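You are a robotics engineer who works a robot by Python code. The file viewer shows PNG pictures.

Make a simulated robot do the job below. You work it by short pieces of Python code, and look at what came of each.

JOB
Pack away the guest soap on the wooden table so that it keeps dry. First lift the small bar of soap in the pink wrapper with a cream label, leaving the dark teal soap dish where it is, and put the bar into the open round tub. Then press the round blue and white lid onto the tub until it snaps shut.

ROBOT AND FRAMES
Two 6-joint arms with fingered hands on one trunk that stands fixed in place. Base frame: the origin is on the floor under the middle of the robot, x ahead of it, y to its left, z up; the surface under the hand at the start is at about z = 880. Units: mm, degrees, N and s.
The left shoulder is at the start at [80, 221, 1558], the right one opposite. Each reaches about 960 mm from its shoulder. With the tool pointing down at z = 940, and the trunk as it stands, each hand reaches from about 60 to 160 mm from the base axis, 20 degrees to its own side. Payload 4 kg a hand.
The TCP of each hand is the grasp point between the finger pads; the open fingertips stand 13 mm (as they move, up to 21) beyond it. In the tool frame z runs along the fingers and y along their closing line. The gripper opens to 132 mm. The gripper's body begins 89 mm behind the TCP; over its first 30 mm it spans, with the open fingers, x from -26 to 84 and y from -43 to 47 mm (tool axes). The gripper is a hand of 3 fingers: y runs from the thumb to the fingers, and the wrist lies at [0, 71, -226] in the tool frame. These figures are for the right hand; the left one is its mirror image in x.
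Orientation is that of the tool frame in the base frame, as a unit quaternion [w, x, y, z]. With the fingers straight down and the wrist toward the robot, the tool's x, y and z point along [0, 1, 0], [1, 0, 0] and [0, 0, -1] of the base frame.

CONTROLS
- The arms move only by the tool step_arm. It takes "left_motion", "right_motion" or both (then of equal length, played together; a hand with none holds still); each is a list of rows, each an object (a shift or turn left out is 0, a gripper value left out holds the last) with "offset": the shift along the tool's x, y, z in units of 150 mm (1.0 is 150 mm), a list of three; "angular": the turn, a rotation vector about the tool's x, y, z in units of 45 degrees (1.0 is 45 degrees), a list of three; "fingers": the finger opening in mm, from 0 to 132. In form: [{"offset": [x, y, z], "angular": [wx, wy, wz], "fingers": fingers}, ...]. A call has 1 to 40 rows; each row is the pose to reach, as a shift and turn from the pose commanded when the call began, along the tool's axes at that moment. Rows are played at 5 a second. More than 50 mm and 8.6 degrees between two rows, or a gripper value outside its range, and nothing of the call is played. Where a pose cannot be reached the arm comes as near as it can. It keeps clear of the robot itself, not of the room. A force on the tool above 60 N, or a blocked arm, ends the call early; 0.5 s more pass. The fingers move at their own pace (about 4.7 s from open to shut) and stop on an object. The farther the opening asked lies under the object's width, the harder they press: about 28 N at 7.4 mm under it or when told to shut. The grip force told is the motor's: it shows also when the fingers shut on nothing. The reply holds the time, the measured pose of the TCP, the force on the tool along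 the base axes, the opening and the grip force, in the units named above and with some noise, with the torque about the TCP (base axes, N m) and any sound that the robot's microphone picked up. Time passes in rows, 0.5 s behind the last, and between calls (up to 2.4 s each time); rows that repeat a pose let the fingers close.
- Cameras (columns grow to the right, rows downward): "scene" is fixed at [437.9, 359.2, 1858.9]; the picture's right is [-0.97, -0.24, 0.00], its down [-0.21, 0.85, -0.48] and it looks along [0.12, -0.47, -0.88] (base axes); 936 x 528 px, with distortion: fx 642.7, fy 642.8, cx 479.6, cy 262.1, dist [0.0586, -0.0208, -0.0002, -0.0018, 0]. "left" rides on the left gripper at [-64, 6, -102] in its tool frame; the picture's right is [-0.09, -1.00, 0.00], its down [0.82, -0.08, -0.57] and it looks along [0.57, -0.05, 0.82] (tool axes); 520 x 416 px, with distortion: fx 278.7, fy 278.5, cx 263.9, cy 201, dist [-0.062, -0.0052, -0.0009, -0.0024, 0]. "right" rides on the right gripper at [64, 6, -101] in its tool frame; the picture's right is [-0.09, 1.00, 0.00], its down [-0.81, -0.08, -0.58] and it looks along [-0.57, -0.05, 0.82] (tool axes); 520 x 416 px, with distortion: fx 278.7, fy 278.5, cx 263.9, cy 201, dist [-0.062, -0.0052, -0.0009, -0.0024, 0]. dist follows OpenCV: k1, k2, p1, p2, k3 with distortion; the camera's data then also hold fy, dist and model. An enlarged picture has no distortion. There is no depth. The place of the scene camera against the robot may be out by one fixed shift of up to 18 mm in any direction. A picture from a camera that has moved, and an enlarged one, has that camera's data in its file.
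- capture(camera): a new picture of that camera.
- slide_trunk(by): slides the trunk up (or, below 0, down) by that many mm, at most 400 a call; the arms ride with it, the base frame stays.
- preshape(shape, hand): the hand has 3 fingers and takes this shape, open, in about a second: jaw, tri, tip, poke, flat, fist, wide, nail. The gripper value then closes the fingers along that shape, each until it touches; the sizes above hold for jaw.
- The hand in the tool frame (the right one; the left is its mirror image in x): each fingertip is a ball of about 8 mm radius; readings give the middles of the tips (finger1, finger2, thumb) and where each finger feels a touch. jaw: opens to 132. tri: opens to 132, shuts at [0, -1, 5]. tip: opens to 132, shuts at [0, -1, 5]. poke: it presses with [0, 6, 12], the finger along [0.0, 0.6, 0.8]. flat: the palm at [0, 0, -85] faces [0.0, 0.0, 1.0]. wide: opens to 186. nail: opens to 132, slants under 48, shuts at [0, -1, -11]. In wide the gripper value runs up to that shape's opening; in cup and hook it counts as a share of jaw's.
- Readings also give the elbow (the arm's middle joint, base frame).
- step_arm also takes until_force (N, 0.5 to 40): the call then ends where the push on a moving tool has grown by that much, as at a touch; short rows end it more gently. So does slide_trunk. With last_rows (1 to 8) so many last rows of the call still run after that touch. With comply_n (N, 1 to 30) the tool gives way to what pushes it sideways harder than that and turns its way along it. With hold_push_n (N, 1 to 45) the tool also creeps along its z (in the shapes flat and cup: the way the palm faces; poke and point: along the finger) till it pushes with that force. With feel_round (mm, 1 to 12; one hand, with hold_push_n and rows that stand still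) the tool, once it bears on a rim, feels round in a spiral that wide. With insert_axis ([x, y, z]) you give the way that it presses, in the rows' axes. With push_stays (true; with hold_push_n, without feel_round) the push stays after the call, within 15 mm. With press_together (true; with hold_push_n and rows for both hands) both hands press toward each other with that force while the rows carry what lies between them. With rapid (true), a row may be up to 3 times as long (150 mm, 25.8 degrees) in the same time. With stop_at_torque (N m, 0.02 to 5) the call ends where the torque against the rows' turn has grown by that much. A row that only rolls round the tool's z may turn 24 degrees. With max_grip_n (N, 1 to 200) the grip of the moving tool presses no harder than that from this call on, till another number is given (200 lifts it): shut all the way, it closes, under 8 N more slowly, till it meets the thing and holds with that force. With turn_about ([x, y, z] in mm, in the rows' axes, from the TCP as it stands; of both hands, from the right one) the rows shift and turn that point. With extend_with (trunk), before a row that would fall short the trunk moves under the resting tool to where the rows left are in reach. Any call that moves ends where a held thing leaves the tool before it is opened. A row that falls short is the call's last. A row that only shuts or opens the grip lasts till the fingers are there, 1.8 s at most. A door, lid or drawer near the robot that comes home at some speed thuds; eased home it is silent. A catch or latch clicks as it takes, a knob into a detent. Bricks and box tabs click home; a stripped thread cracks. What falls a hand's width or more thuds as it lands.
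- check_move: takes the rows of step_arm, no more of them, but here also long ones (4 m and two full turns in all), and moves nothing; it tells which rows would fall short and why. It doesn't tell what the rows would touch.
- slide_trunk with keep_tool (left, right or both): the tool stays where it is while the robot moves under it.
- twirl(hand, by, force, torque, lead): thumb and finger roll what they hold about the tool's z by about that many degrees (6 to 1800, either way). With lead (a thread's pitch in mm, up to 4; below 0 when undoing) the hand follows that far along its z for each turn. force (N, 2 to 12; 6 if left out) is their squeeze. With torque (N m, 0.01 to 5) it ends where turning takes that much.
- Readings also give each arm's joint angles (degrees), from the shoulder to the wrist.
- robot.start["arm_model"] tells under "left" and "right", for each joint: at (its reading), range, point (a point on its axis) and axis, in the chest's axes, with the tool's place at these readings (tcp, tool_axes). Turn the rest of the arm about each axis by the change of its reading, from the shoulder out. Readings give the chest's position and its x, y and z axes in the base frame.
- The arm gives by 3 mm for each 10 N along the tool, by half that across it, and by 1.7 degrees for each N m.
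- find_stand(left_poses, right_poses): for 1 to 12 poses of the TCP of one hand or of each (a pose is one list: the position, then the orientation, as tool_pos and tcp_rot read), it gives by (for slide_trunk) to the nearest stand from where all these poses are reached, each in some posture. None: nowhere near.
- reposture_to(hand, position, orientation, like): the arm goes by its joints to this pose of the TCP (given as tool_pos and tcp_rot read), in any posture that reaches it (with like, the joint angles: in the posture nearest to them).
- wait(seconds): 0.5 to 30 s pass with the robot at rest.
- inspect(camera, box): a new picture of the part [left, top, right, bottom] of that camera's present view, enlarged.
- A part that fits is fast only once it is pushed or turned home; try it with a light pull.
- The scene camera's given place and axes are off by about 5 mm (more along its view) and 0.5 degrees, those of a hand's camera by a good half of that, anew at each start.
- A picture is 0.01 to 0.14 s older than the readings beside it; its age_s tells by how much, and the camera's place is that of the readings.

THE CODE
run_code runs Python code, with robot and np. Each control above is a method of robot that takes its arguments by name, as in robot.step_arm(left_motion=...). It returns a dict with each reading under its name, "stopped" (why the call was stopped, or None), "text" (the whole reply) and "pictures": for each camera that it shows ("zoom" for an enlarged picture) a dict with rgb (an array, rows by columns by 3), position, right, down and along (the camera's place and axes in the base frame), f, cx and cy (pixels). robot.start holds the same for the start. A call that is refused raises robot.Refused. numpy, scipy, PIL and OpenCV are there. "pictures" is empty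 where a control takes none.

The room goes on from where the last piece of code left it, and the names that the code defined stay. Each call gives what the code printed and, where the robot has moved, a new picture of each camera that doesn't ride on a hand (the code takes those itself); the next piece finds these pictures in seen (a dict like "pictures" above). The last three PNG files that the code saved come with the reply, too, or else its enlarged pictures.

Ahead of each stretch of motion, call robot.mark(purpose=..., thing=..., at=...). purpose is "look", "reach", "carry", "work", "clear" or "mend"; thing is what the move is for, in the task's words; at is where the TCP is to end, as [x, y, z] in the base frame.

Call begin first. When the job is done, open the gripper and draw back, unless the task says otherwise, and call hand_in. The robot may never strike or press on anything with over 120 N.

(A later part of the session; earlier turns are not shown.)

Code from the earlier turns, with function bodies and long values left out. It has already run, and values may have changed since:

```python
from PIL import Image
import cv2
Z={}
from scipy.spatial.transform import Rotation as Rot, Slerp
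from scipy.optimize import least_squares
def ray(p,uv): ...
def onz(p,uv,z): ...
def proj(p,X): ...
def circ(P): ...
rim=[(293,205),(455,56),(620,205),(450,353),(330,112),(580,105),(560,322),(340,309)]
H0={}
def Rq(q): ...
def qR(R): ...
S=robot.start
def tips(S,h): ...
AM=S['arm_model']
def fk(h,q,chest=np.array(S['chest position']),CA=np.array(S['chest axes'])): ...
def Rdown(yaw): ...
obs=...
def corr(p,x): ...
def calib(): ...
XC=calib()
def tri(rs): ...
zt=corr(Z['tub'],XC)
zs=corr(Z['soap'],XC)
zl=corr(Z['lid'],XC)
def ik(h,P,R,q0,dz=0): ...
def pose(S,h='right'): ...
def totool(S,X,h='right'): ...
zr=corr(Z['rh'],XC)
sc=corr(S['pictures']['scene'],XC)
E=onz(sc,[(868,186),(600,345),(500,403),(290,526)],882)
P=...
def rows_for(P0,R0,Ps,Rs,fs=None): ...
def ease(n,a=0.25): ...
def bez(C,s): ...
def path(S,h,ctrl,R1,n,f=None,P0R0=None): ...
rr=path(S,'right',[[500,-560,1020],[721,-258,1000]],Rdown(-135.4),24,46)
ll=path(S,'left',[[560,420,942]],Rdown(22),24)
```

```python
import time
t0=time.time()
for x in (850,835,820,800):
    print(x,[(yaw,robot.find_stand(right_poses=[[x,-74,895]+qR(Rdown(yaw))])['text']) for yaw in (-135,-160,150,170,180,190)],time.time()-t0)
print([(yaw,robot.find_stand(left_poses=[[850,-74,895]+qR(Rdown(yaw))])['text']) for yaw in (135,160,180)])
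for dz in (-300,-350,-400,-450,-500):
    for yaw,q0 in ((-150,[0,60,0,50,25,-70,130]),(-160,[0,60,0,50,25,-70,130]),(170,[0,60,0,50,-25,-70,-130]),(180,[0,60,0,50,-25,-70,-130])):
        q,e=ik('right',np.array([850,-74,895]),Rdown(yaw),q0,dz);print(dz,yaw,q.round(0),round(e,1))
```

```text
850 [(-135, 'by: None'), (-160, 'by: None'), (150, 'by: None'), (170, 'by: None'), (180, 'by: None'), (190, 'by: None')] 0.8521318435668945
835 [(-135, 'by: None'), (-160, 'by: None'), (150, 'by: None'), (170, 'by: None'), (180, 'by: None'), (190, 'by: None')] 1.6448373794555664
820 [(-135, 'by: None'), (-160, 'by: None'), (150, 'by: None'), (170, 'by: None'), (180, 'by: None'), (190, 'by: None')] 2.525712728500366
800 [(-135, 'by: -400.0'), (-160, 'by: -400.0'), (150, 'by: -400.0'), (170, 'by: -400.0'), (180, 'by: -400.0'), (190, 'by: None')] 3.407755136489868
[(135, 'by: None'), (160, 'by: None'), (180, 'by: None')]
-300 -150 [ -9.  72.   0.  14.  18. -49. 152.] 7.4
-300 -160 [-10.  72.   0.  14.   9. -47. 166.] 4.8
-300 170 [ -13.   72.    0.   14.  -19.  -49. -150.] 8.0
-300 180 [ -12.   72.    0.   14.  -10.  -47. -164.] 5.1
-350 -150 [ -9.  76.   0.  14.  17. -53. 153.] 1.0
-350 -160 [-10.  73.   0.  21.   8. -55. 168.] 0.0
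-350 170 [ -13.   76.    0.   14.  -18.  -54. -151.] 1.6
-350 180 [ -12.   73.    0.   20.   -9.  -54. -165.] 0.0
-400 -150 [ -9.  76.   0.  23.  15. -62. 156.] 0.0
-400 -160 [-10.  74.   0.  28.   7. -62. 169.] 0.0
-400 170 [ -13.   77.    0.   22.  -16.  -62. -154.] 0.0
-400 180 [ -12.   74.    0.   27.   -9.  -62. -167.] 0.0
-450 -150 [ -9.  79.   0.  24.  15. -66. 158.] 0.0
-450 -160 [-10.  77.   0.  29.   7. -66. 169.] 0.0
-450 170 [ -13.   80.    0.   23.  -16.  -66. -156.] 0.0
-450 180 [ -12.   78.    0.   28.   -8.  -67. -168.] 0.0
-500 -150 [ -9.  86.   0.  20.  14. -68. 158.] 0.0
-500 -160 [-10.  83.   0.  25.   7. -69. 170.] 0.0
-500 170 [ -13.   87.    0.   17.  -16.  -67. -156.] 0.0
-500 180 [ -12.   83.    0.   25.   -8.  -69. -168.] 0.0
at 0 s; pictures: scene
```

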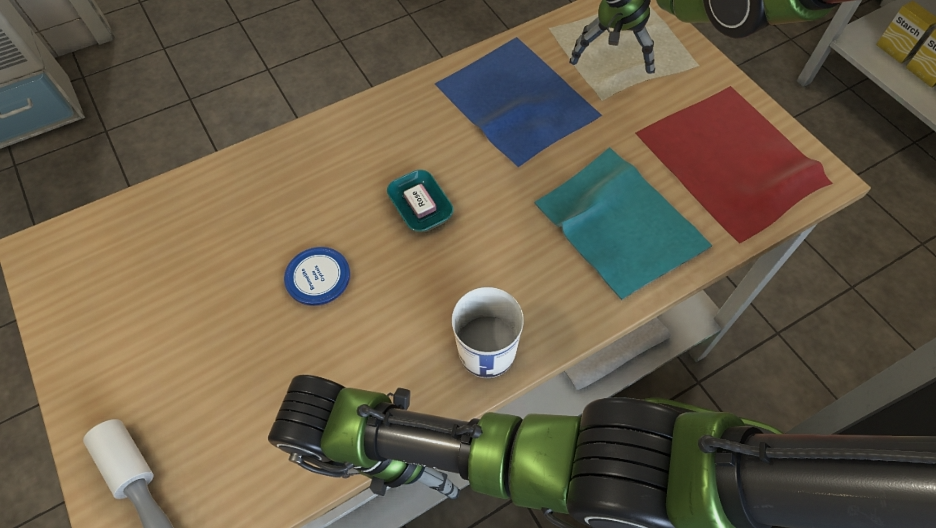

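```python
P0,R0=pose(S)
def chk(P,R,pre=None):
    Ps=[[600,-480,960],[700,-300,1000],[721,-258,1050],[750,-150,P[2]],P]
    Rs=[Rdown(-50),Rdown(-110),Rdown(-135),Rdown(-145),R]
    t=robot.check_move(right_motion=rows_for(P0,R0,Ps,Rs))['text']
    return t.split('\n')[0]
for x in (820,835,850,858,865):
    for yaw in (-145,-158):
        for z in (1275,1325):
            print(x,yaw,z,chk([x,-74,z],Rdown(yaw)))
```

```text
820 -145 1275 right hand would fall short: row 1, 2 (row 1: the arm is stretched; short by 143.0 mm and 31.0 degrees; another posture of the arm reaches the last pose; with extend_with the robot looks for a place from which the rows are in reach)
820 -145 1325 right hand would fall short: row 1, 2 (row 1: the arm is stretched; short by 143.0 mm and 31.0 degrees; another posture of the arm reaches the last pose; with extend_with the robot looks for a place from which the rows are in reach)
820 -158 1275 right hand would fall short: row 1, 2 (row 1: the arm is stretched; short by 143.0 mm and 31.0 degrees; another posture of the arm reaches the last pose; with extend_with the robot looks for a place from which the rows are in reach)
820 -158 1325 right hand would fall short: row 1, 2 (row 1: the arm is stretched; short by 143.0 mm and 31.0 degrees; another posture of the arm reaches the last pose; with extend_with the robot looks for a place from which the rows are in reach)
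835 -145 1275 right hand would fall short: row 1, 2 (row 1: the arm is stretched; short by 143.0 mm and 31.0 degrees; another posture of the arm reaches the last pose; with extend_with the robot looks for a place from which the rows are in reach)
835 -145 1325 right hand would fall short: row 1, 2 (row 1: the arm is stretched; short by 143.0 mm and 31.0 degrees; another posture of the arm reaches the last pose; with extend_with the robot looks for a place from which the rows are in reach)
835 -158 1275 right hand would fall short: row 1, 2 (row 1: the arm is stretched; short by 143.0 mm and 31.0 degrees; another posture of the arm reaches the last pose; with extend_with the robot looks for a place from which the rows are in reach)
835 -158 1325 right hand would fall short: row 1, 2 (row 1: the arm is stretched; short by 143.0 mm and 31.0 degrees; another posture of the arm reaches the last pose; with extend_with the robot looks for a place from which the rows are in reach)
850 -145 1275 right hand would fall short: row 1, 2 (row 1: the arm is stretched; short by 143.0 mm and 31.0 degrees; another posture of the arm reaches the last pose; with extend_with the robot looks for a place from which the rows are in reach)
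850 -145 1325 right hand would fall short: row 1, 2 (row 1: the arm is stretched; short by 143.0 mm and 31.0 degrees; another posture of the arm reaches the last pose; with extend_with the robot looks for a place from which the rows are in reach)
850 -158 1275 right hand would fall short: row 1, 2 (row 1: the arm is stretched; short by 143.0 mm and 31.0 degrees; another posture of the arm reaches the last pose; with extend_with the robot looks for a place from which the rows are in reach)
850 -158 1325 right hand would fall short: row 1, 2 (row 1: the arm is stretched; short by 143.0 mm and 31.0 degrees; another posture of the arm reaches the last pose; with extend_with the robot looks for a place from which the rows are in reach)
858 -145 1275 right hand would fall short: row 1, 2, 5 (row 1: the arm is stretched; short by 143.0 mm and 31.0 degrees; no clear posture reaches the last pose from here; it does with the tool turned by [17.0, -25.0, 0.0] degrees about the base axes; with extend_with the robot looks for a place from which the rows are in reach)
858 -145 1325 right hand would fall short: row 1, 2, 5 (row 1: the arm is stretched; short by 143.0 mm and 31.0 degrees; no clear posture reaches the last pose from here; it does with the tool turned by [17.0, -25.0, 0.0] degrees about the base axes; with extend_with the robot looks for a place from which the rows are in reach)
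858 -158 1275 right hand would fall short: row 1, 2 (row 1: the arm is stretched; short by 143.0 mm and 31.0 degrees; the last pose is in reach with the trunk moved by -50.0 mm; with extend_with the robot looks for a place from which the rows are in reach)
858 -158 1325 right hand would fall short: row 1, 2 (row 1: the arm is stretched; short by 143.0 mm and 31.0 degrees; another posture of the arm reaches the last pose; with extend_with the robot looks for a place from which the rows are in reach)
865 -145 1275 right hand would fall short: row 1, 2, 5 (row 1: the arm is stretched; short by 143.0 mm and 31.0 degrees; no clear posture reaches the last pose from here; it does with the tool turned by [17.0, -25.0, 0.0] degrees about the base axes; with extend_with the robot looks for a place from which the rows are in reach)
865 -145 1325 right hand would fall short: row 1, 2, 5 (row 1: the arm is stretched; short by 143.0 mm and 31.0 degrees; no clear posture reaches the last pose from here; it does with the tool turned by [17.0, -25.0, 0.0] degrees about the base axes; with extend_with the robot looks for a place from which the rows are in reach)
865 -158 1275 right hand would fall short: row 1, 2, 5 (row 1: the arm is stretched; short by 143.0 mm and 31.0 degrees; no clear posture reaches the last pose from here; it does with the tool turned by [11.0, -28.0, 0.0] degrees about the base axes; with extend_with the robot looks for a place from which the rows are in reach)
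865 -158 1325 right hand would fall short: row 1, 2, 5 (row 1: the arm is stretched; short by 143.0 mm and 31.0 degrees; no clear posture reaches the last pose from here; it does with the tool turned by [11.0, -28.0, 0.0] degrees about the base axes; with extend_with the robot looks for a place from which the rows are in reach)
at 0 s; pictures: scene
```

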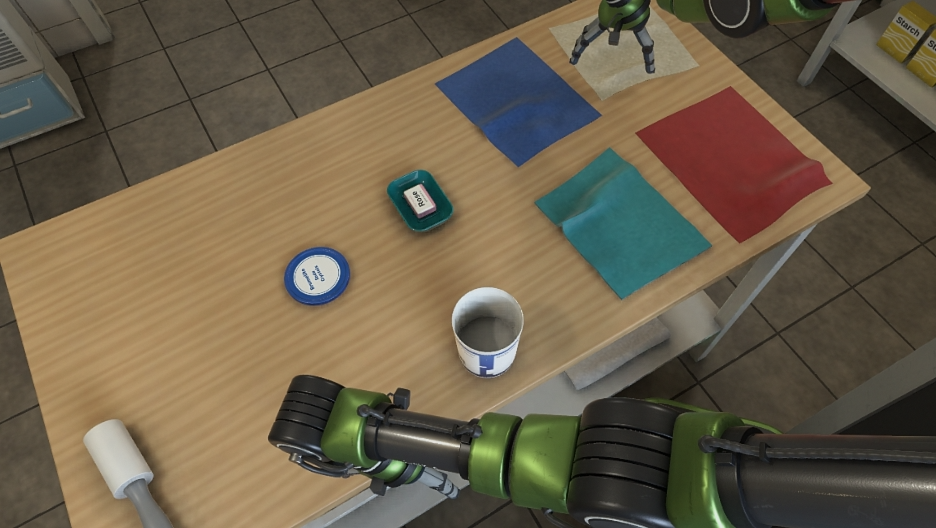

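```python
def jpath(S,h,q1,n,P1=None,R1=None,f=None,lift=0):
    q0=np.array(S[h+'_joint angles']);ch=np.array(S['chest position']);P0,R0=pose(S,h)
    a0,b0,_=fk(h,q0,ch);a1,b1,_=fk(h,q1,ch)
    d0=P0-a0;e0=(R0*b0.inv()).as_rotvec()
    d1=d0 if P1 is None else np.array(P1)-a1
    e1=e0 if R1 is None else (R1*b1.inv()).as_rotvec()
    Ps=[];Rs=[]
    for s in ease(n):
        p,r,_=fk(h,q0+(q1-q0)*s,ch)
        Ps.append(p+d0*(1-s)+d1*s+[0,0,lift*np.sin(np.pi*s)]);Rs.append(Rot.from_rotvec(e0*(1-s)+e1*s)*r)
    return rows_for(P0,R0,Ps,Rs,f),Ps,Rs
PH=np.array([721,-258,985.]);RH=Rdown(-135.4)
q1,e=ik('right',PH,RH,[0,40,0,60,25,-70,120]);print(q1,e)
rr,Ps,Rs=jpath(S,'right',q1,24,PH,RH,46,lift=30)
for p,r in zip(Ps,Rs): print(p,r.apply([0,0,1]))
ql=np.array(S['left_joint angles'])+[20,0,0,0,0,3,0]
ll,Pl,Rl=jpath(S,'left',ql,24);print(Pl[-1])
print(robot.check_move(right_motion=rr,left_motion=ll)['text'])
```

```text
[  8.37  37.99   0.    45.6   35.55 -61.95 115.99] 4.2155019815337444e-13
[ 439.86 -637.59  941.59] [ 0.01 -0.   -1.  ]
[ 447.81 -637.19  942.24] [ 0.03 -0.03 -1.  ]
[ 460.92 -636.28  943.63] [ 0.06 -0.06 -1.  ]
[ 478.91 -634.5   946.16] [ 0.1  -0.11 -0.99]
[ 501.29 -631.29  950.24] [ 0.14 -0.16 -0.98]
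[ 527.28 -625.93  956.18] [ 0.19 -0.23 -0.95]
[ 553.67 -618.2   963.37] [ 0.24 -0.3  -0.93]
[ 577.79 -608.43  970.73] [ 0.27 -0.36 -0.9 ]
[ 599.53 -596.53  977.74] [ 0.28 -0.41 -0.87]
[ 618.88 -582.43  983.91] [ 0.29 -0.45 -0.85]
[ 635.91 -566.    988.89] [ 0.28 -0.48 -0.83]
[ 650.77 -547.13  992.4 ] [ 0.27 -0.5  -0.82]
[ 663.65 -525.7   994.33] [ 0.24 -0.51 -0.83]
[ 674.78 -501.6   994.73] [ 0.21 -0.5  -0.84]
[ 684.4  -474.74  993.76] [ 0.18 -0.48 -0.86]
[ 692.74 -445.08  991.75] [ 0.14 -0.44 -0.89]
[ 700.   -412.61  989.17] [ 0.11 -0.38 -0.92]
[ 706.36 -377.43  986.56] [ 0.08 -0.31 -0.95]
[ 711.49 -342.96  984.68] [ 0.05 -0.23 -0.97]
[ 715.24 -313.33  983.88] [ 0.03 -0.15 -0.99]
[ 717.9  -289.49  983.9 ] [ 0.02 -0.09 -1.  ]
[ 719.67 -272.1   984.35] [ 0.01 -0.04 -1.  ]
[ 720.67 -261.54  984.81] [ 0.   -0.01 -1.  ]
[ 721. -258.  985.] [ 0.  0. -1.]
[580.95 400.48 939.01]
every row is in reach
left fingertips at the last pose, as now bent (base frame): [[653.0, 416.0, 939.0], [645.0, 438.0, 939.0], [509.0, 376.0, 932.0]]
right fingertips at the last pose, as now bent (base frame): [[675.0, -316.0, 981.0], [659.0, -299.0, 980.0], [773.0, -203.0, 981.0]]
at 0 s; pictures: scene
```

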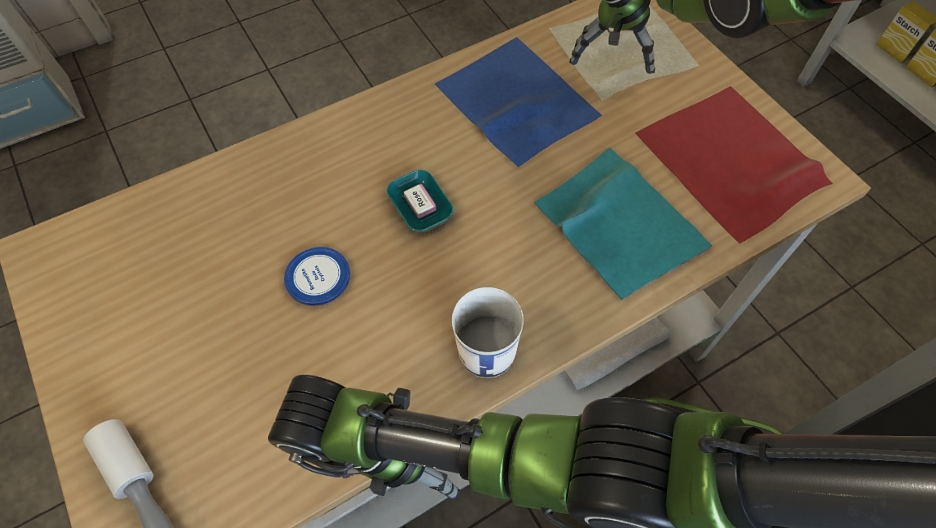

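```python
PH=np.array([721,-258,1080.])
q1,e=ik('right',PH,RH,[0,40,0,60,25,-70,120]);print(q1,e)
rr,Ps,Rs=jpath(S,'right',q1,24,PH,RH,46,lift=10)
c=robot.check_move(right_motion=rr,left_motion=ll)['text'];print(c)
def cap(name,h='right'):
    p=robot.capture(camera=h)['pictures'][h]
    Image.fromarray(p['rgb']).resize((1040,832),Image.LANCZOS).save(name+'.png');return p
if c.startswith('every row'):
    robot.mark(purpose='reach',thing='bar of soap in the pink wrapper',at=[721,-258,908])
    r=robot.step_arm(right_motion=rr,left_motion=ll);print(r['text']);r1=r
    H1=cap('h1')
```

```text
[  8.37  36.44   0.    64.25  31.89 -76.21 126.12] 7.383284410762106e-13
every row is in reach
left fingertips at the last pose, as now bent (base frame): [[653.0, 416.0, 939.0], [645.0, 438.0, 939.0], [509.0, 376.0, 932.0]]
right fingertips at the last pose, as now bent (base frame): [[675.0, -316.0, 1076.0], [659.0, -299.0, 1075.0], [773.0, -203.0, 1076.0]]
Traceback (most recent call last):
  File "code9", line 11, in <module>
    r=robot.step_arm(right_motion=rr,left_motion=ll);print(r['text']);r1=r
Refused: row 7 steps farther than a row can; nothing moved
at 0 s; pictures: scene
```

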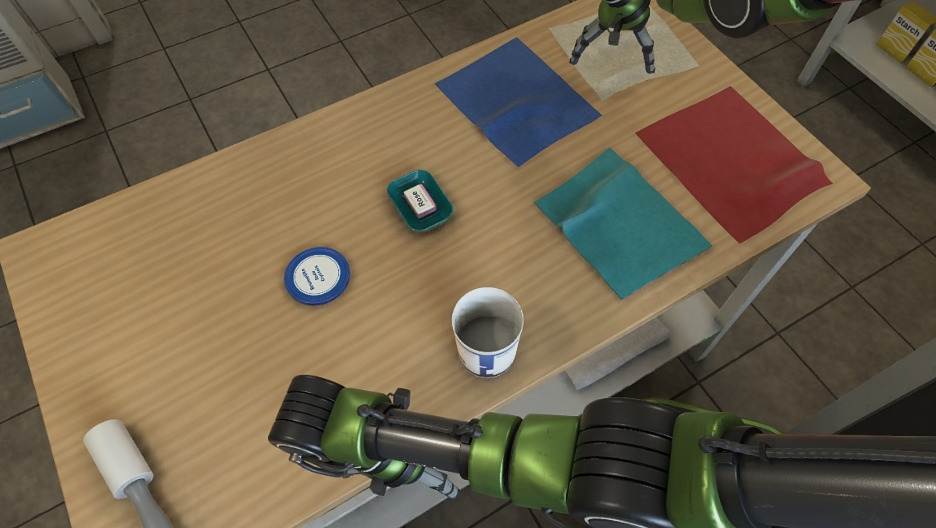

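```python
rr,Ps,Rs=jpath(S,'right',q1,29,PH,RH,46,lift=10)
ll,Pl,Rl=jpath(S,'left',ql,29)
print(max(np.degrees((a.inv()*b).magnitude()) for a,b in zip(Rs,Rs[1:])))
robot.mark(purpose='reach',thing='bar of soap in the pink wrapper',at=[721,-258,908])
r=robot.step_arm(right_motion=rr,left_motion=ll);print(r['text']);r1=r
H1=cap('h1');L1=cap('l1','left')
```

```text
7.228410835135479
t: 7.2
left_tool_pos: [579.7, 400.8, 939.6]
left_tcp_rot: [0.014, 0.574, 0.819, 0.02]
left_wrist_force: [0.3, 0.1, 0.7]
left_torque: [-0.01, 0.01, -0.01]
left_gripper_width: 132.0
left_gripper_force: 0.0
left_shape: jaw
left_fingertips: [[-11.7, 73.5, 4.9], [11.8, 73.8, 4.8], [0.0, -75.2, 4.2]]
left_joint angles: [20.0, 38.3, 0.0, 38.3, 0.0, -113.6, -0.1]
left_elbow: [326.8, 307.1, 1288.4]
right_tool_pos: [719.6, -255.3, 1080.3]
right_tcp_rot: [0.002, 0.923, -0.385, -0.002]
right_wrist_force: [0.1, -0.1, 0.9]
right_torque: [-0.01, 0.0, 0.01]
right_gripper_width: 44.9
right_gripper_force: 0.0
right_shape: jaw
right_fingertips: [[12.0, 30.3, 4.3], [-11.4, 29.9, 4.8], [0.2, -32.3, 3.8]]
right_joint angles: [8.1, 35.7, 0.0, 66.1, 31.6, -77.2, 126.8]
right_elbow: [324.3, -255.1, 1274.3]
left joints allow a turn about the tool's z of: [170.0, -170.0]
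right joints allow a turn about the tool's z of: [40.0, -70.0]
trunk travel left (down, up): [-811.0, 29.0]
chest position: [5.2, 0.2, 1558.8]
chest axes: [[1.0, 0.0, -0.0034], [0.0, 1.0, -0.0003], [0.0034, 0.0003, 1.0]]
at 7 s; pictures: scene, h1.png, l1.png
```

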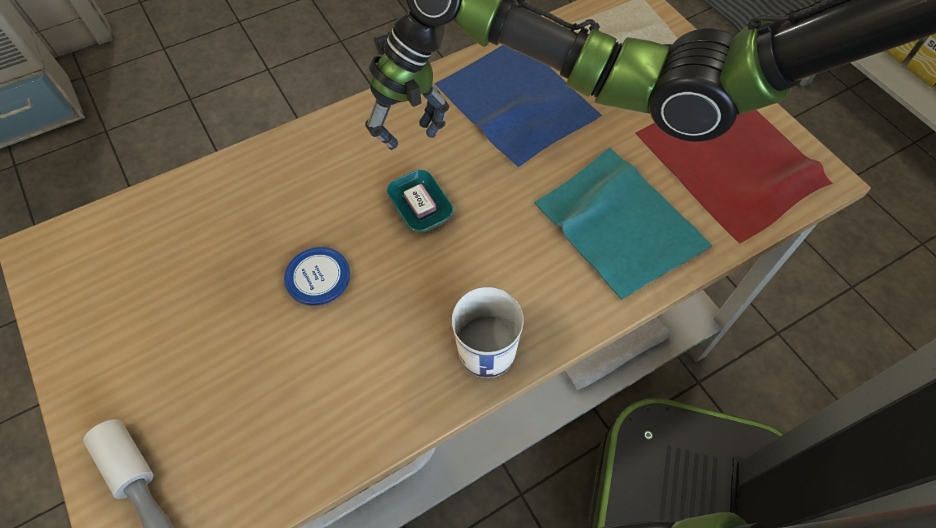

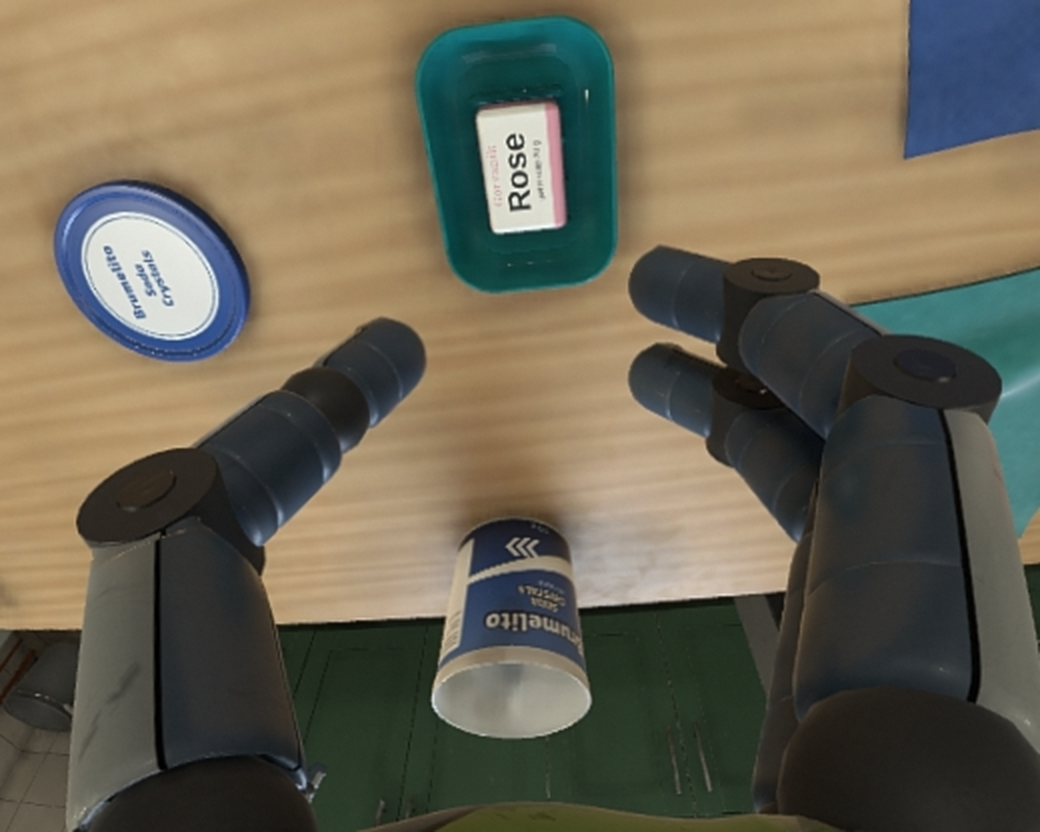

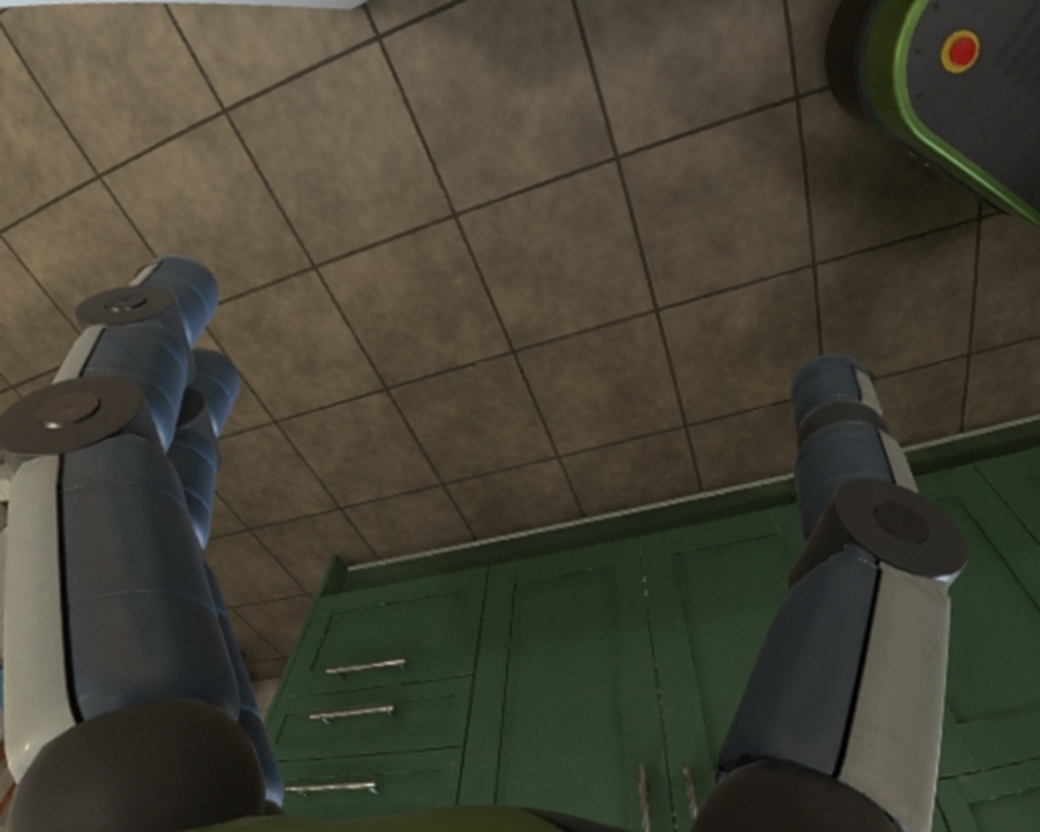

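```python
def zoom(cam,box,name):
    z=robot.inspect(camera=cam,box=box)['pictures']['zoom'];Z[name]=z
    Image.fromarray(z['rgb']).save(name+'.png');print(name,z['rgb'].shape,z['f']);return z
def drawtips(p,r,name,scale=1,h='right'):
    im=cv2.resize(p['rgb'],None,fx=scale,fy=scale,interpolation=cv2.INTER_CUBIC)
    T=tips(r,h)
    for X,u in zip(T,proj(p,T)):
        rr=8*p['f']/((X-p['position'])@p['along'])*scale
        u=(u+.5)*scale-.5
        cv2.circle(im,tuple(int(round(a)) for a in u),int(round(rr)),(255,0,0),1);print(name,u,rr)
    Image.fromarray(im).save(name+'.png')
a=zoom('right',[180,0,340,155],'h1soap');b=zoom('right',[15,80,135,190],'h1lid');c=zoom('right',[195,250,320,378],'h1tub')
Image.fromarray(np.hstack([a['rgb'],b['rgb'],c['rgb']])).save('h1all.png')
z=zoom('scene',[340,60,470,160],'rh1');drawtips(corr(z,XC),r1,'rh1')
drawtips(H1,r1,'h1t',2)
```

```text
h1soap (417, 520, 3) 709.9
h1lid (417, 520, 3) 976.8
h1tub (417, 520, 3) 866.5
rh1 (526, 936, 3) 3400.1
rh1 [568.7  333.83] 26.65018947536819
rh1 [604.67 387.56] 26.90124682923545
rh1 [399.62 443.35] 27.193144263024003
h1t [671.36 307.56] 38.30677729451102
h1t [663.97 397.6 ] 34.24740373684398
h1t [390.92 378.82] 35.37099676693389
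at 7 s; pictures: h1all.png, rh1.png, h1t.png
```

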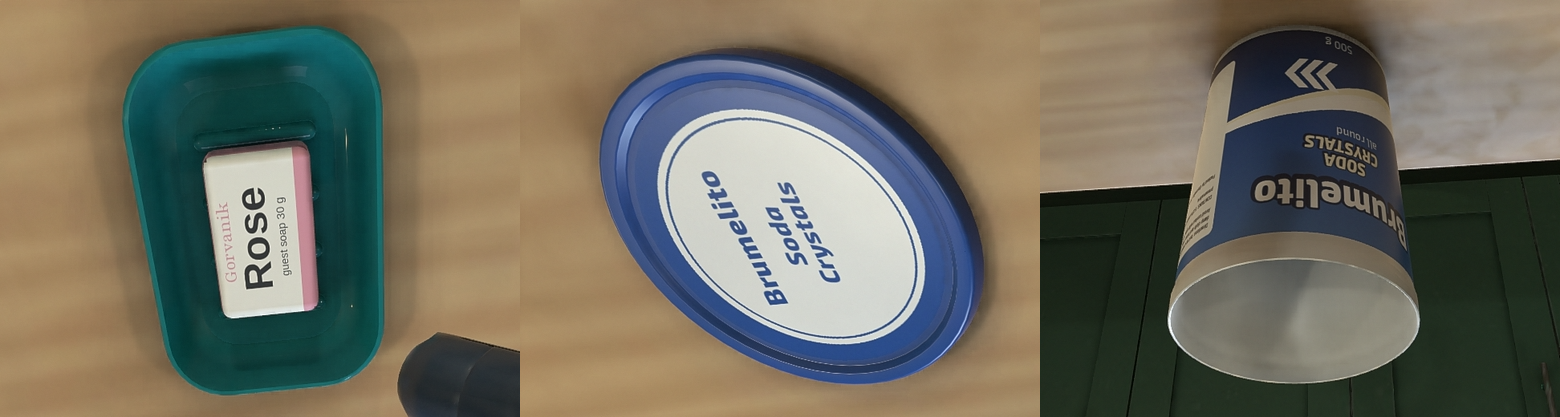

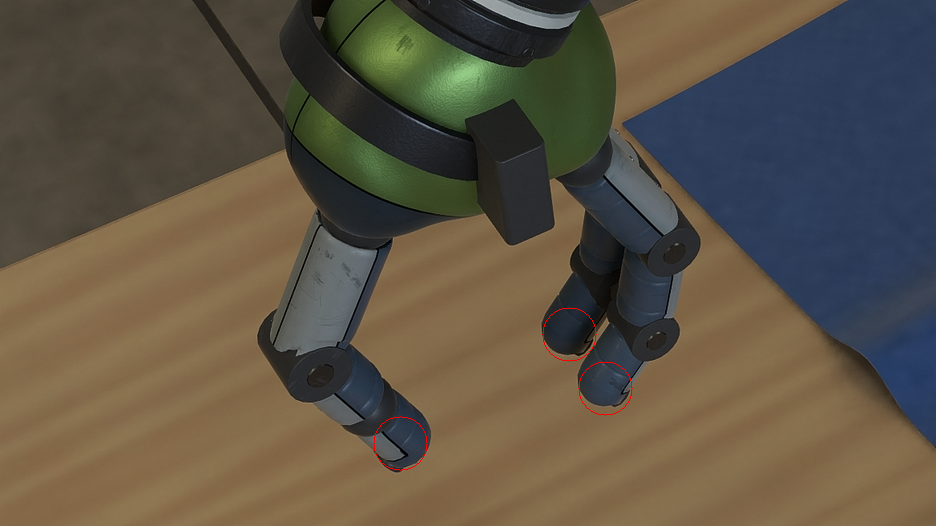

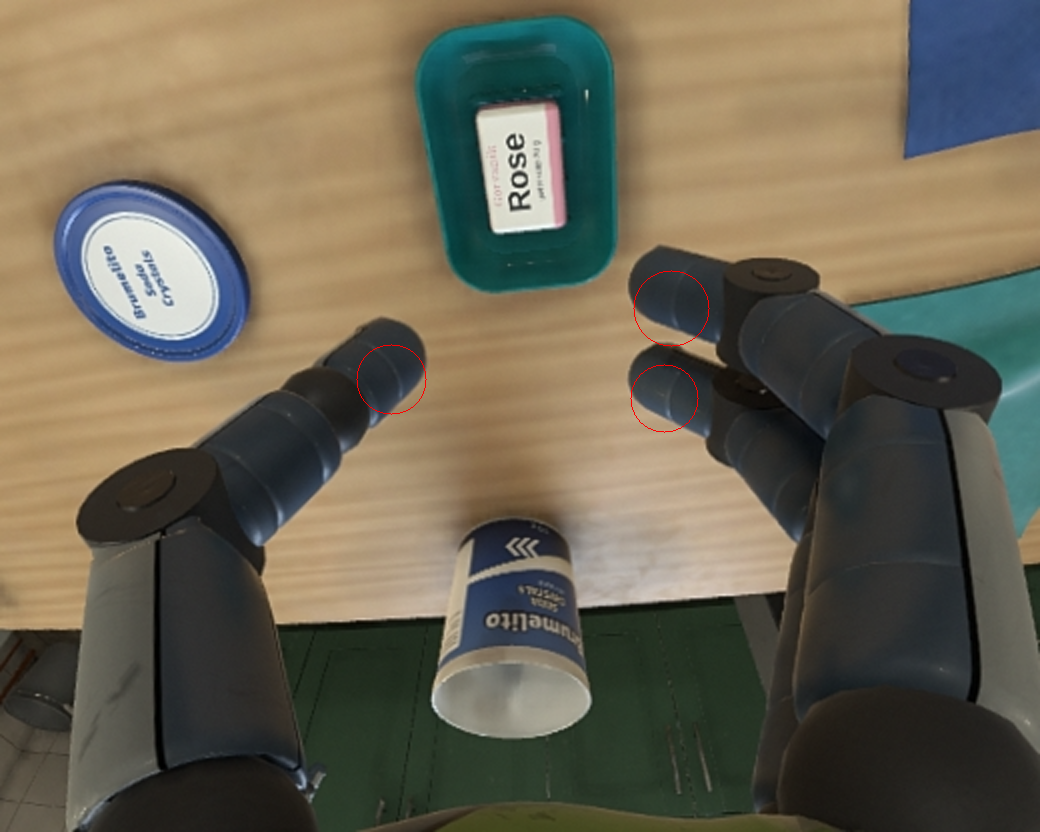

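```python
robot.mark(purpose='reach',thing='bar of soap in the pink wrapper',at=[721,-258,905])
r=robot.slide_trunk(by=-125);print(r['text']);r2=r
H2=cap('h2');drawtips(H2,r2,'h2',2)
a=zoom('right',[170,40,360,240],'h2soap')
Image.fromarray(a['rgb']).resize((1040,834),Image.LANCZOS).save('h2soap.png')
z=zoom('scene',[350,120,480,240],'rh2');drawtips(corr(z,XC),r2,'rh2')
```

```text
t: 9.3
left_tool_pos: [578.2, 401.9, 815.3]
left_tcp_rot: [0.015, 0.574, 0.819, 0.02]
left_wrist_force: [-0.3, 0.6, 0.7]
left_torque: [0.0, -0.01, -0.01]
left_gripper_width: 132.0
left_gripper_force: 0.2
left_shape: jaw
left_fingertips: [[-11.7, 73.5, 4.9], [11.8, 73.8, 4.8], [0.0, -75.2, 4.2]]
left_joint angles: [20.0, 38.3, 0.0, 38.3, 0.0, -113.6, -0.1]
left_elbow: [325.3, 311.9, 1160.2]
right_tool_pos: [720.4, -255.3, 956.1]
right_tcp_rot: [0.001, 0.923, -0.385, -0.002]
right_wrist_force: [-0.5, -0.4, 0.2]
right_torque: [-0.01, -0.01, -0.01]
right_gripper_width: 44.9
right_gripper_force: 0.0
right_shape: jaw
right_fingertips: [[12.0, 30.3, 4.3], [-11.4, 29.9, 4.8], [0.2, -32.3, 3.8]]
right_joint angles: [8.2, 35.8, 0.0, 66.0, 31.6, -77.1, 126.8]
right_elbow: [326.2, -259.3, 1148.6]
trunk travel left (down, up): [-686.0, 154.0]
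chest position: [3.6, -0.5, 1433.1]
chest axes: [[1.0, 0.0, -0.0033], [0.0, 1.0, -0.0003], [0.0033, 0.0003, 1.0]]
h2 [668.98 307.99] 38.57429690432117
h2 [661.77 398.53] 34.458018439363464
h2 [386.86 379.8 ] 35.60913840501279
h2soap (417, 520, 3) 565.0
rh2 (526, 936, 3) 2824.2
rh2 [530.79 225.71] 20.004994322798854
rh2 [557.95 267.75] 20.175453967344385
rh2 [404.49 311.42] 20.374598834440082
at 9 s; pictures: scene, h2.png, h2soap.png, rh2.png
```

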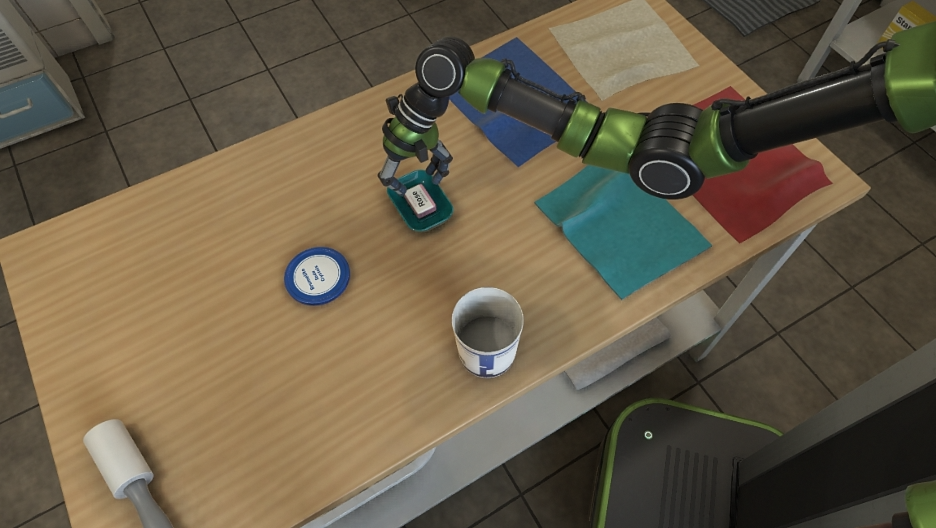

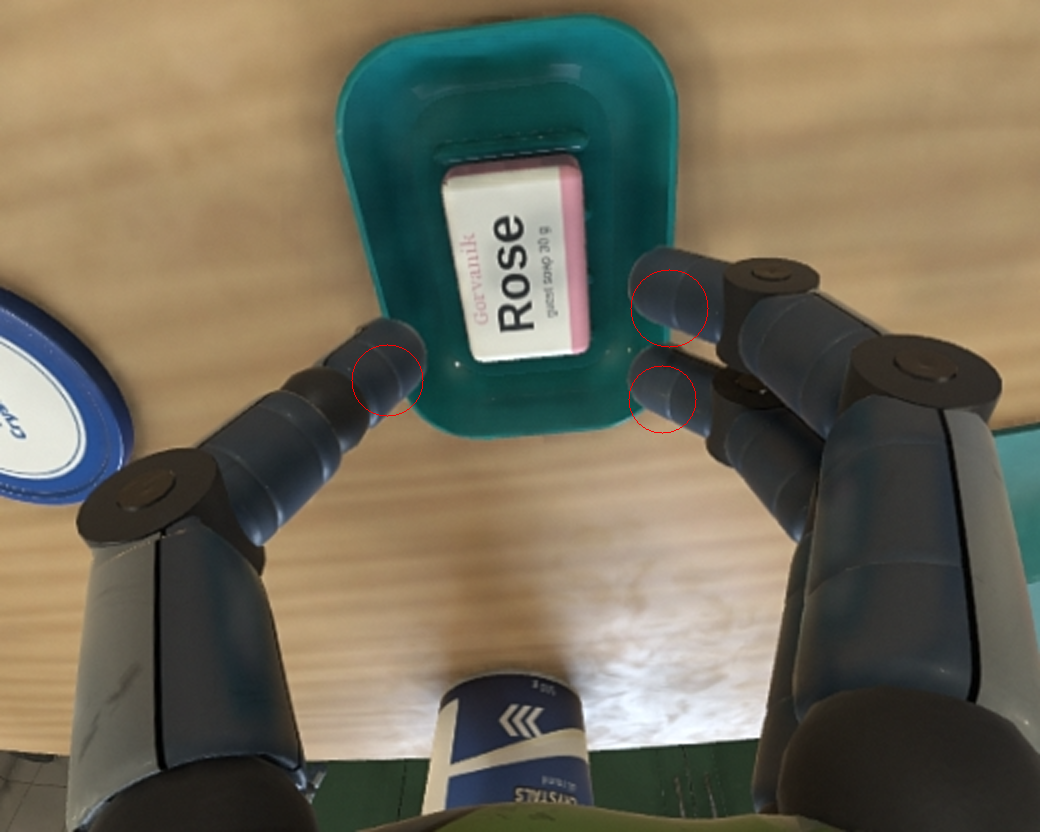

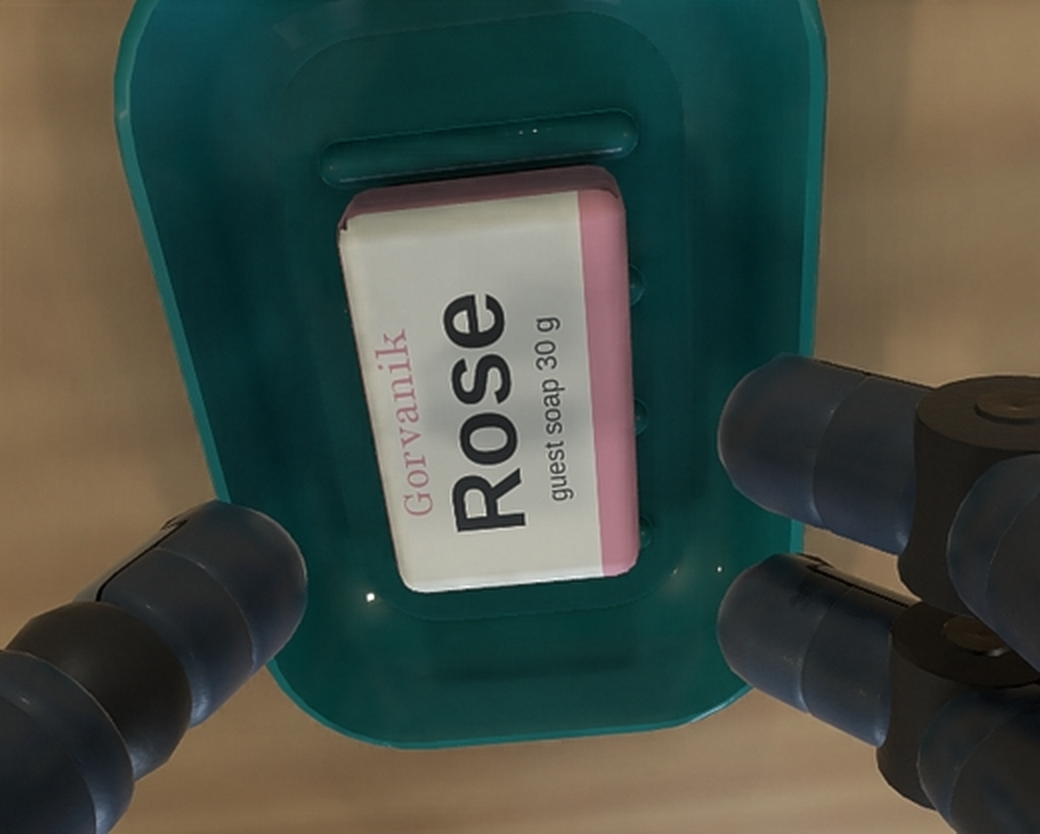

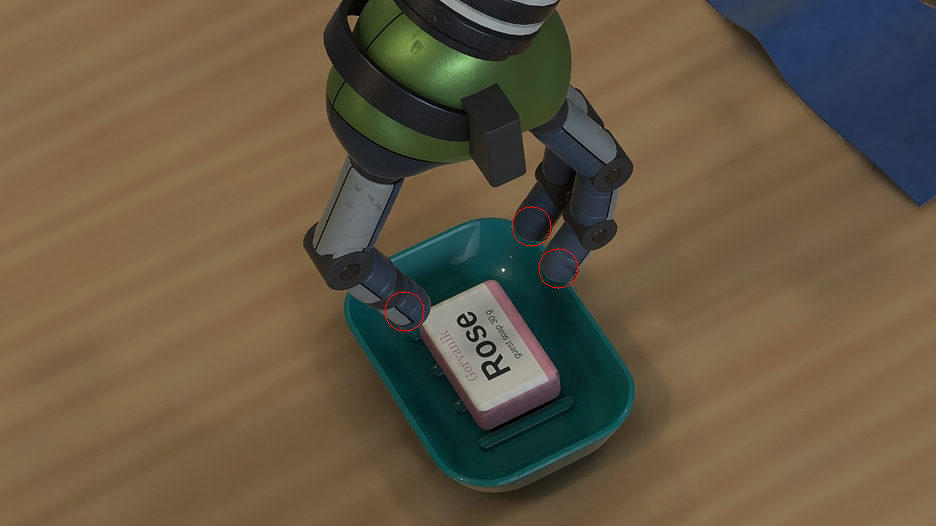

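```python
def h2(u): return (np.array(u,float)+.5)/2-.5
def corrh(p,x):
    q=dict(p);B=np.c_[p['right'],p['down'],p['along']]
    R=Rot.from_rotvec(B@np.radians(x[3:6]));q['position']=np.array(p['position'])+B@x[:3]
    for k in ('right','down','along'): q[k]=R.apply(p[k])
    return q
def label_contour(p,seed,n=24):
    im=p['rgb'].astype(int)
    m=((im[...,0]>85)&(im[...,0]>im[...,2]*0.7)).astype(np.uint8)
    k,lab=cv2.connectedComponents(cv2.morphologyEx(m,cv2.MORPH_CLOSE,np.ones((7,7),np.uint8)))
    mm=(lab==lab[seed[1],seed[0]]).astype(np.uint8)
    c=max(cv2.findContours(mm,cv2.RETR_EXTERNAL,cv2.CHAIN_APPROX_NONE)[0],key=len).reshape(-1,2)
    return c[np.linspace(0,len(c)-1,n,endpoint=False).astype(int)].astype(float)
labS=label_contour(Z['lid'],(540,220));labH=label_contour(Z['h1lid'],(220,150))
print(circ(onz(zl,labS,888)),circ(onz(Z['h1lid'],labH,888)))
rimH=np.array([(1168,320),(1290,259),(1419,320),(1296,383),(1200,280),(1385,278),(1388,360),(1200,359)],float)-[1040,0]
# views: 's' scene, or integer index of a hand pose
known=[('s',Z['rh'],tips(S,'right')[0],(213,301)),('s',Z['rh'],tips(S,'right')[2],(592,347)),('s',Z['lh'],tips(S,'left')[2],(715,400))]
known+=[('s',Z['rh1'],X,u) for X,u in zip(tips(r1,'right'),[(568,329),(604,380),(403,441)])]
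known+=[('s',Z['rh2'],X,u) for X,u in zip(tips(r2,'right'),[(531,221),(558,262),(409,310)])]
known+=[(2,Z['h2soap'],X,h2(u)) for X,u in zip(tips(r2,'right'),[(795,432),(786,624),(234,574)])]
known+=[(0,H0['right'],X,h2(u)) for X,u in zip(tips(S,'right'),[(872,268),(846,362),(208,373)])]
feats={'o':[('s',Z['soap'],(461,261)),(1,Z['h1soap'],(257,243)),(2,Z['h2soap'],h2((485,432)))],
'b1':[('s',Z['soap'],(461,171)),(1,Z['h1soap'],(292,146)),(2,Z['h2soap'],h2((579,191)))],
'b2':[('s',Z['soap'],(547,304)),(1,Z['h1soap'],(304,311)),(2,Z['h2soap'],h2((603,576)))],
'blue':[('s',Z['rh2'],(920,207)),(1,H1,h2((904,159)))],
'cream':[('s',Z['rh'],(354,502)),(0,H0['right'],h2((520,70)))]}
circs={'label':([850,-74,888,40],[('s',Z['lid'],labS),(1,Z['h1lid'],labH)]),
'rim':([535,-13,1005,52],[('s',Z['tub'],np.array(rim,float)),(1,Z['h1tub'],rimH)]),
'base':([535,-13,880,46],[('s',Z['tub'],np.array([(455,470),(400,460),(350,423),(520,455),(565,412)],float)),(1,Z['h1tub'],np.array([(1300,25),(1250,33),(1350,35)],float)-[1040,0]),(2,H2,h2([(510,671),(470,677),(555,676)]))])}
def BA(nv):
    fk_=list(feats);ck=list(circs)
    x0=np.r_[XC,np.zeros(6),np.zeros(6*nv),np.concatenate([tri([(p if v!='s' else corr(p,XC),u) for v,p,u in feats[k]])[0] for k in fk_]),np.concatenate([circs[k][0] for k in ck])]
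    def cam(x,v,p): return corr(p,x[:6]) if v=='s' else corrh(p,x[6:12]+x[12+6*v:18+6*v])
    def f(x):
        e=[x[:3]/10,x[3:6]/.4,x[6:9]/2.5,x[9:12]/.3,(x[12:12+6*nv].reshape(-1,6)/[.4,.4,.4,.12,.12,.12]).ravel()]
        for v,p,X,u in known:
            c=cam(x,v,p);s=((X-c['position'])@c['along'])/c['f'];e.append((proj(c,X)[0]-u)*s/.8)
        o=12+6*nv
        for k in fk_:
            X=x[o:o+3];o+=3
            for v,p,u in feats[k]:
                c=cam(x,v,p);s=((X-c['position'])@c['along'])/c['f'];e.append((proj(c,X)[0]-u)*s/.5)
        for k in ck:
            C=x[o:o+4];o+=4
            for v,p,u in circs[k][1]:
                Q=onz(cam(x,v,p),u,C[2]);e.append((np.linalg.norm(Q[:,:2]-C[:2],axis=1)-C[3])/.7)
        return np.concatenate(e)
    s=least_squares(f,x0,loss='soft_l1');x=s.x
    print('scene',x[:6],'hand',x[6:12],'rms',np.sqrt(np.mean(s.fun**2)),np.abs(s.fun).max())
    o=12+6*nv;out={}
    for k in fk_: out[k]=x[o:o+3];o+=3
    for k in ck: out[k]=x[o:o+4];o+=4
    for k in out: print(k,out[k])
    return x,out
xb,out=BA(3);XC=xb[:6];XH=xb[6:12]
c2=corrh(Z['h2soap'],XH+xb[24:30])
ztop=out['o'][2]
Q=onz(c2,h2([(338,220),(625,188),(639,573),(402,595)]),ztop-2);print(Q,Q.mean(0),totool(r2,Q))
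cH=corrh(H2,XH+xb[24:30]);zs=corr(Z['soap'],XC)
for z in (ztop-4,ztop,ztop+4,ztop+8):
    print(z,totool(r2,onz(cH,h2([(345,170),(380,300),(677,150),(674,240)]),z))[:,1],totool(r2,onz(zs,[(300,268),(380,390),(560,157),(640,270)],z))[:,1])
```

```text
(array([849.8, -73.4]), np.float64(39.2), np.float64(0.08)) (array([851.6, -75.2]), np.float64(39.1), np.float64(0.1))
scene [ 9.86  2.83 -0.09 -0.24 -0.31  0.4 ] hand [-0.08  4.17  0.39 -0.38 -0.12  0.33] rms 0.5838207468662266 2.2199257308563336
o [ 720.94 -249.92  908.54]
b1 [ 731.37 -282.55  907.98]
b2 [ 691.06 -241.83  907.29]
blue [ 567.21 -383.88  882.9 ]
cream [ 440.78 -587.76  881.9 ]
label [849.02 -71.19 889.95  39.19]
rim [ 534.72  -10.46 1008.3    51.35]
base [535.21 -11.33 886.99  47.38]
[[ 753.31 -259.96  906.54]
 [ 727.05 -286.2   906.54]
 [ 687.06 -245.57  906.54]
 [ 713.63 -219.01  906.54]] [ 720.26 -252.68  906.54] [[ 26.61 -20.28  49.41]
 [ 26.78  16.85  49.53]
 [-30.23  16.67  49.7 ]
 [-30.41 -20.89  49.57]]
904.5445185526494 [-45.93 -45.91  42.05  42.24] [-47.06 -46.2   41.9   42.68]
908.5445185526494 [-44.61 -44.58  41.11  41.29] [-47.85 -47.01  40.73  41.5 ]
912.5445185526494 [-43.29 -43.26  40.17  40.35] [-48.65 -47.81  39.56  40.33]
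916.5445185526494 [-41.96 -41.93  39.23  39.4 ] [-49.45 -48.61  38.39  39.15]
at 9 s; pictures: none, as the robot has not moved
```

```python
def rel(d,n,f=None,rv=(0,0,0),hold=0):
    s=np.r_[ease(n),np.ones(hold)];out=[]
    for x in s:
        row=dict(offset=(np.array(d)*x/150).tolist(),angular=(np.array(rv)*x/45).tolist())
        if f is not None: row['fingers']=f
        out.append(row)
    return out
def show(r): print('\n'.join(l for l in r['text'].split('\n') if not l.startswith('left')));print('stopped:',r['stopped'])
robot.mark(purpose='reach',thing='bar of soap in the pink wrapper',at=[720,-253,906])
r=robot.step_arm(right_motion=rel([-1.8,-0.8,49.7],9,42.5),until_force=5);show(r)
if not r['stopped']:
    r=robot.step_arm(right_motion=[dict(fingers=28)]*3,max_grip_n=12);show(r)
r3=r
H3=cap('h3');z=zoom('scene',[350,140,480,245],'rh3')
```

```text
t: 12.3
right_tool_pos: [720.2, -253.7, 906.4]
right_tcp_rot: [0.002, 0.923, -0.385, -0.001]
right_wrist_force: [0.5, 0.5, 3.8]
right_torque: [-0.06, 0.09, 0.02]
right_gripper_width: 41.5
right_gripper_force: 0.1
right_shape: jaw
right_fingertips: [[12.1, 27.4, 3.7], [-11.8, 28.4, 4.9], [-0.2, -30.1, 4.2]]
right_touch: [[12.1, 41.0, 1.5], [-11.3, 40.9, 1.6], [-0.7, -41.0, 1.9]]
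right_joint angles: [8.0, 35.6, 0.0, 58.0, 32.8, -70.1, 122.4]
right_elbow: [330.1, -257.4, 1153.8]
right joints allow a turn about the tool's z of: [40.0, -50.0]
trunk travel left (down, up): [-686.0, 154.0]
chest position: [3.5, -0.2, 1433.1]
chest axes: [[1.0, 0.0001, -0.0032], [-0.0001, 1.0, -0.0005], [0.0032, 0.0005, 1.0]]
stopped: None
t: 13.4
right_tool_pos: [717.8, -254.1, 904.4]
right_tcp_rot: [0.002, 0.923, -0.385, -0.002]
right_wrist_force: [0.1, 0.7, -0.1]
right_mean force: [-0.01, 0.26, 0.83]
right_torque: [-0.06, -0.01, -0.02]
right_gripper_width: 34.3
right_gripper_force: 12.3
right_shape: jaw
right_fingertips: [[12.2, 25.0, 5.1], [-12.3, 25.2, 5.3], [-0.2, -25.0, 3.3]]
right_touch: [[11.7, 18.2, 5.3], [-12.1, 19.5, 5.1], [0.3, -19.3, 4.2]]
right_joint angles: [8.0, 35.5, 0.0, 58.0, 32.9, -70.0, 122.3]
right_elbow: [325.7, -254.1, 1151.3]
right joints allow a turn about the tool's z of: [40.0, -50.0]
trunk travel left (down, up): [-686.0, 154.0]
chest position: [3.9, -0.5, 1433.0]
chest axes: [[1.0, 0.0, -0.0035], [0.0, 1.0, -0.0003], [0.0035, 0.0003, 1.0]]
stopped: None
rh3 (526, 936, 3) 3223.9
at 13 s; pictures: scene, h3.png, rh3.png
```

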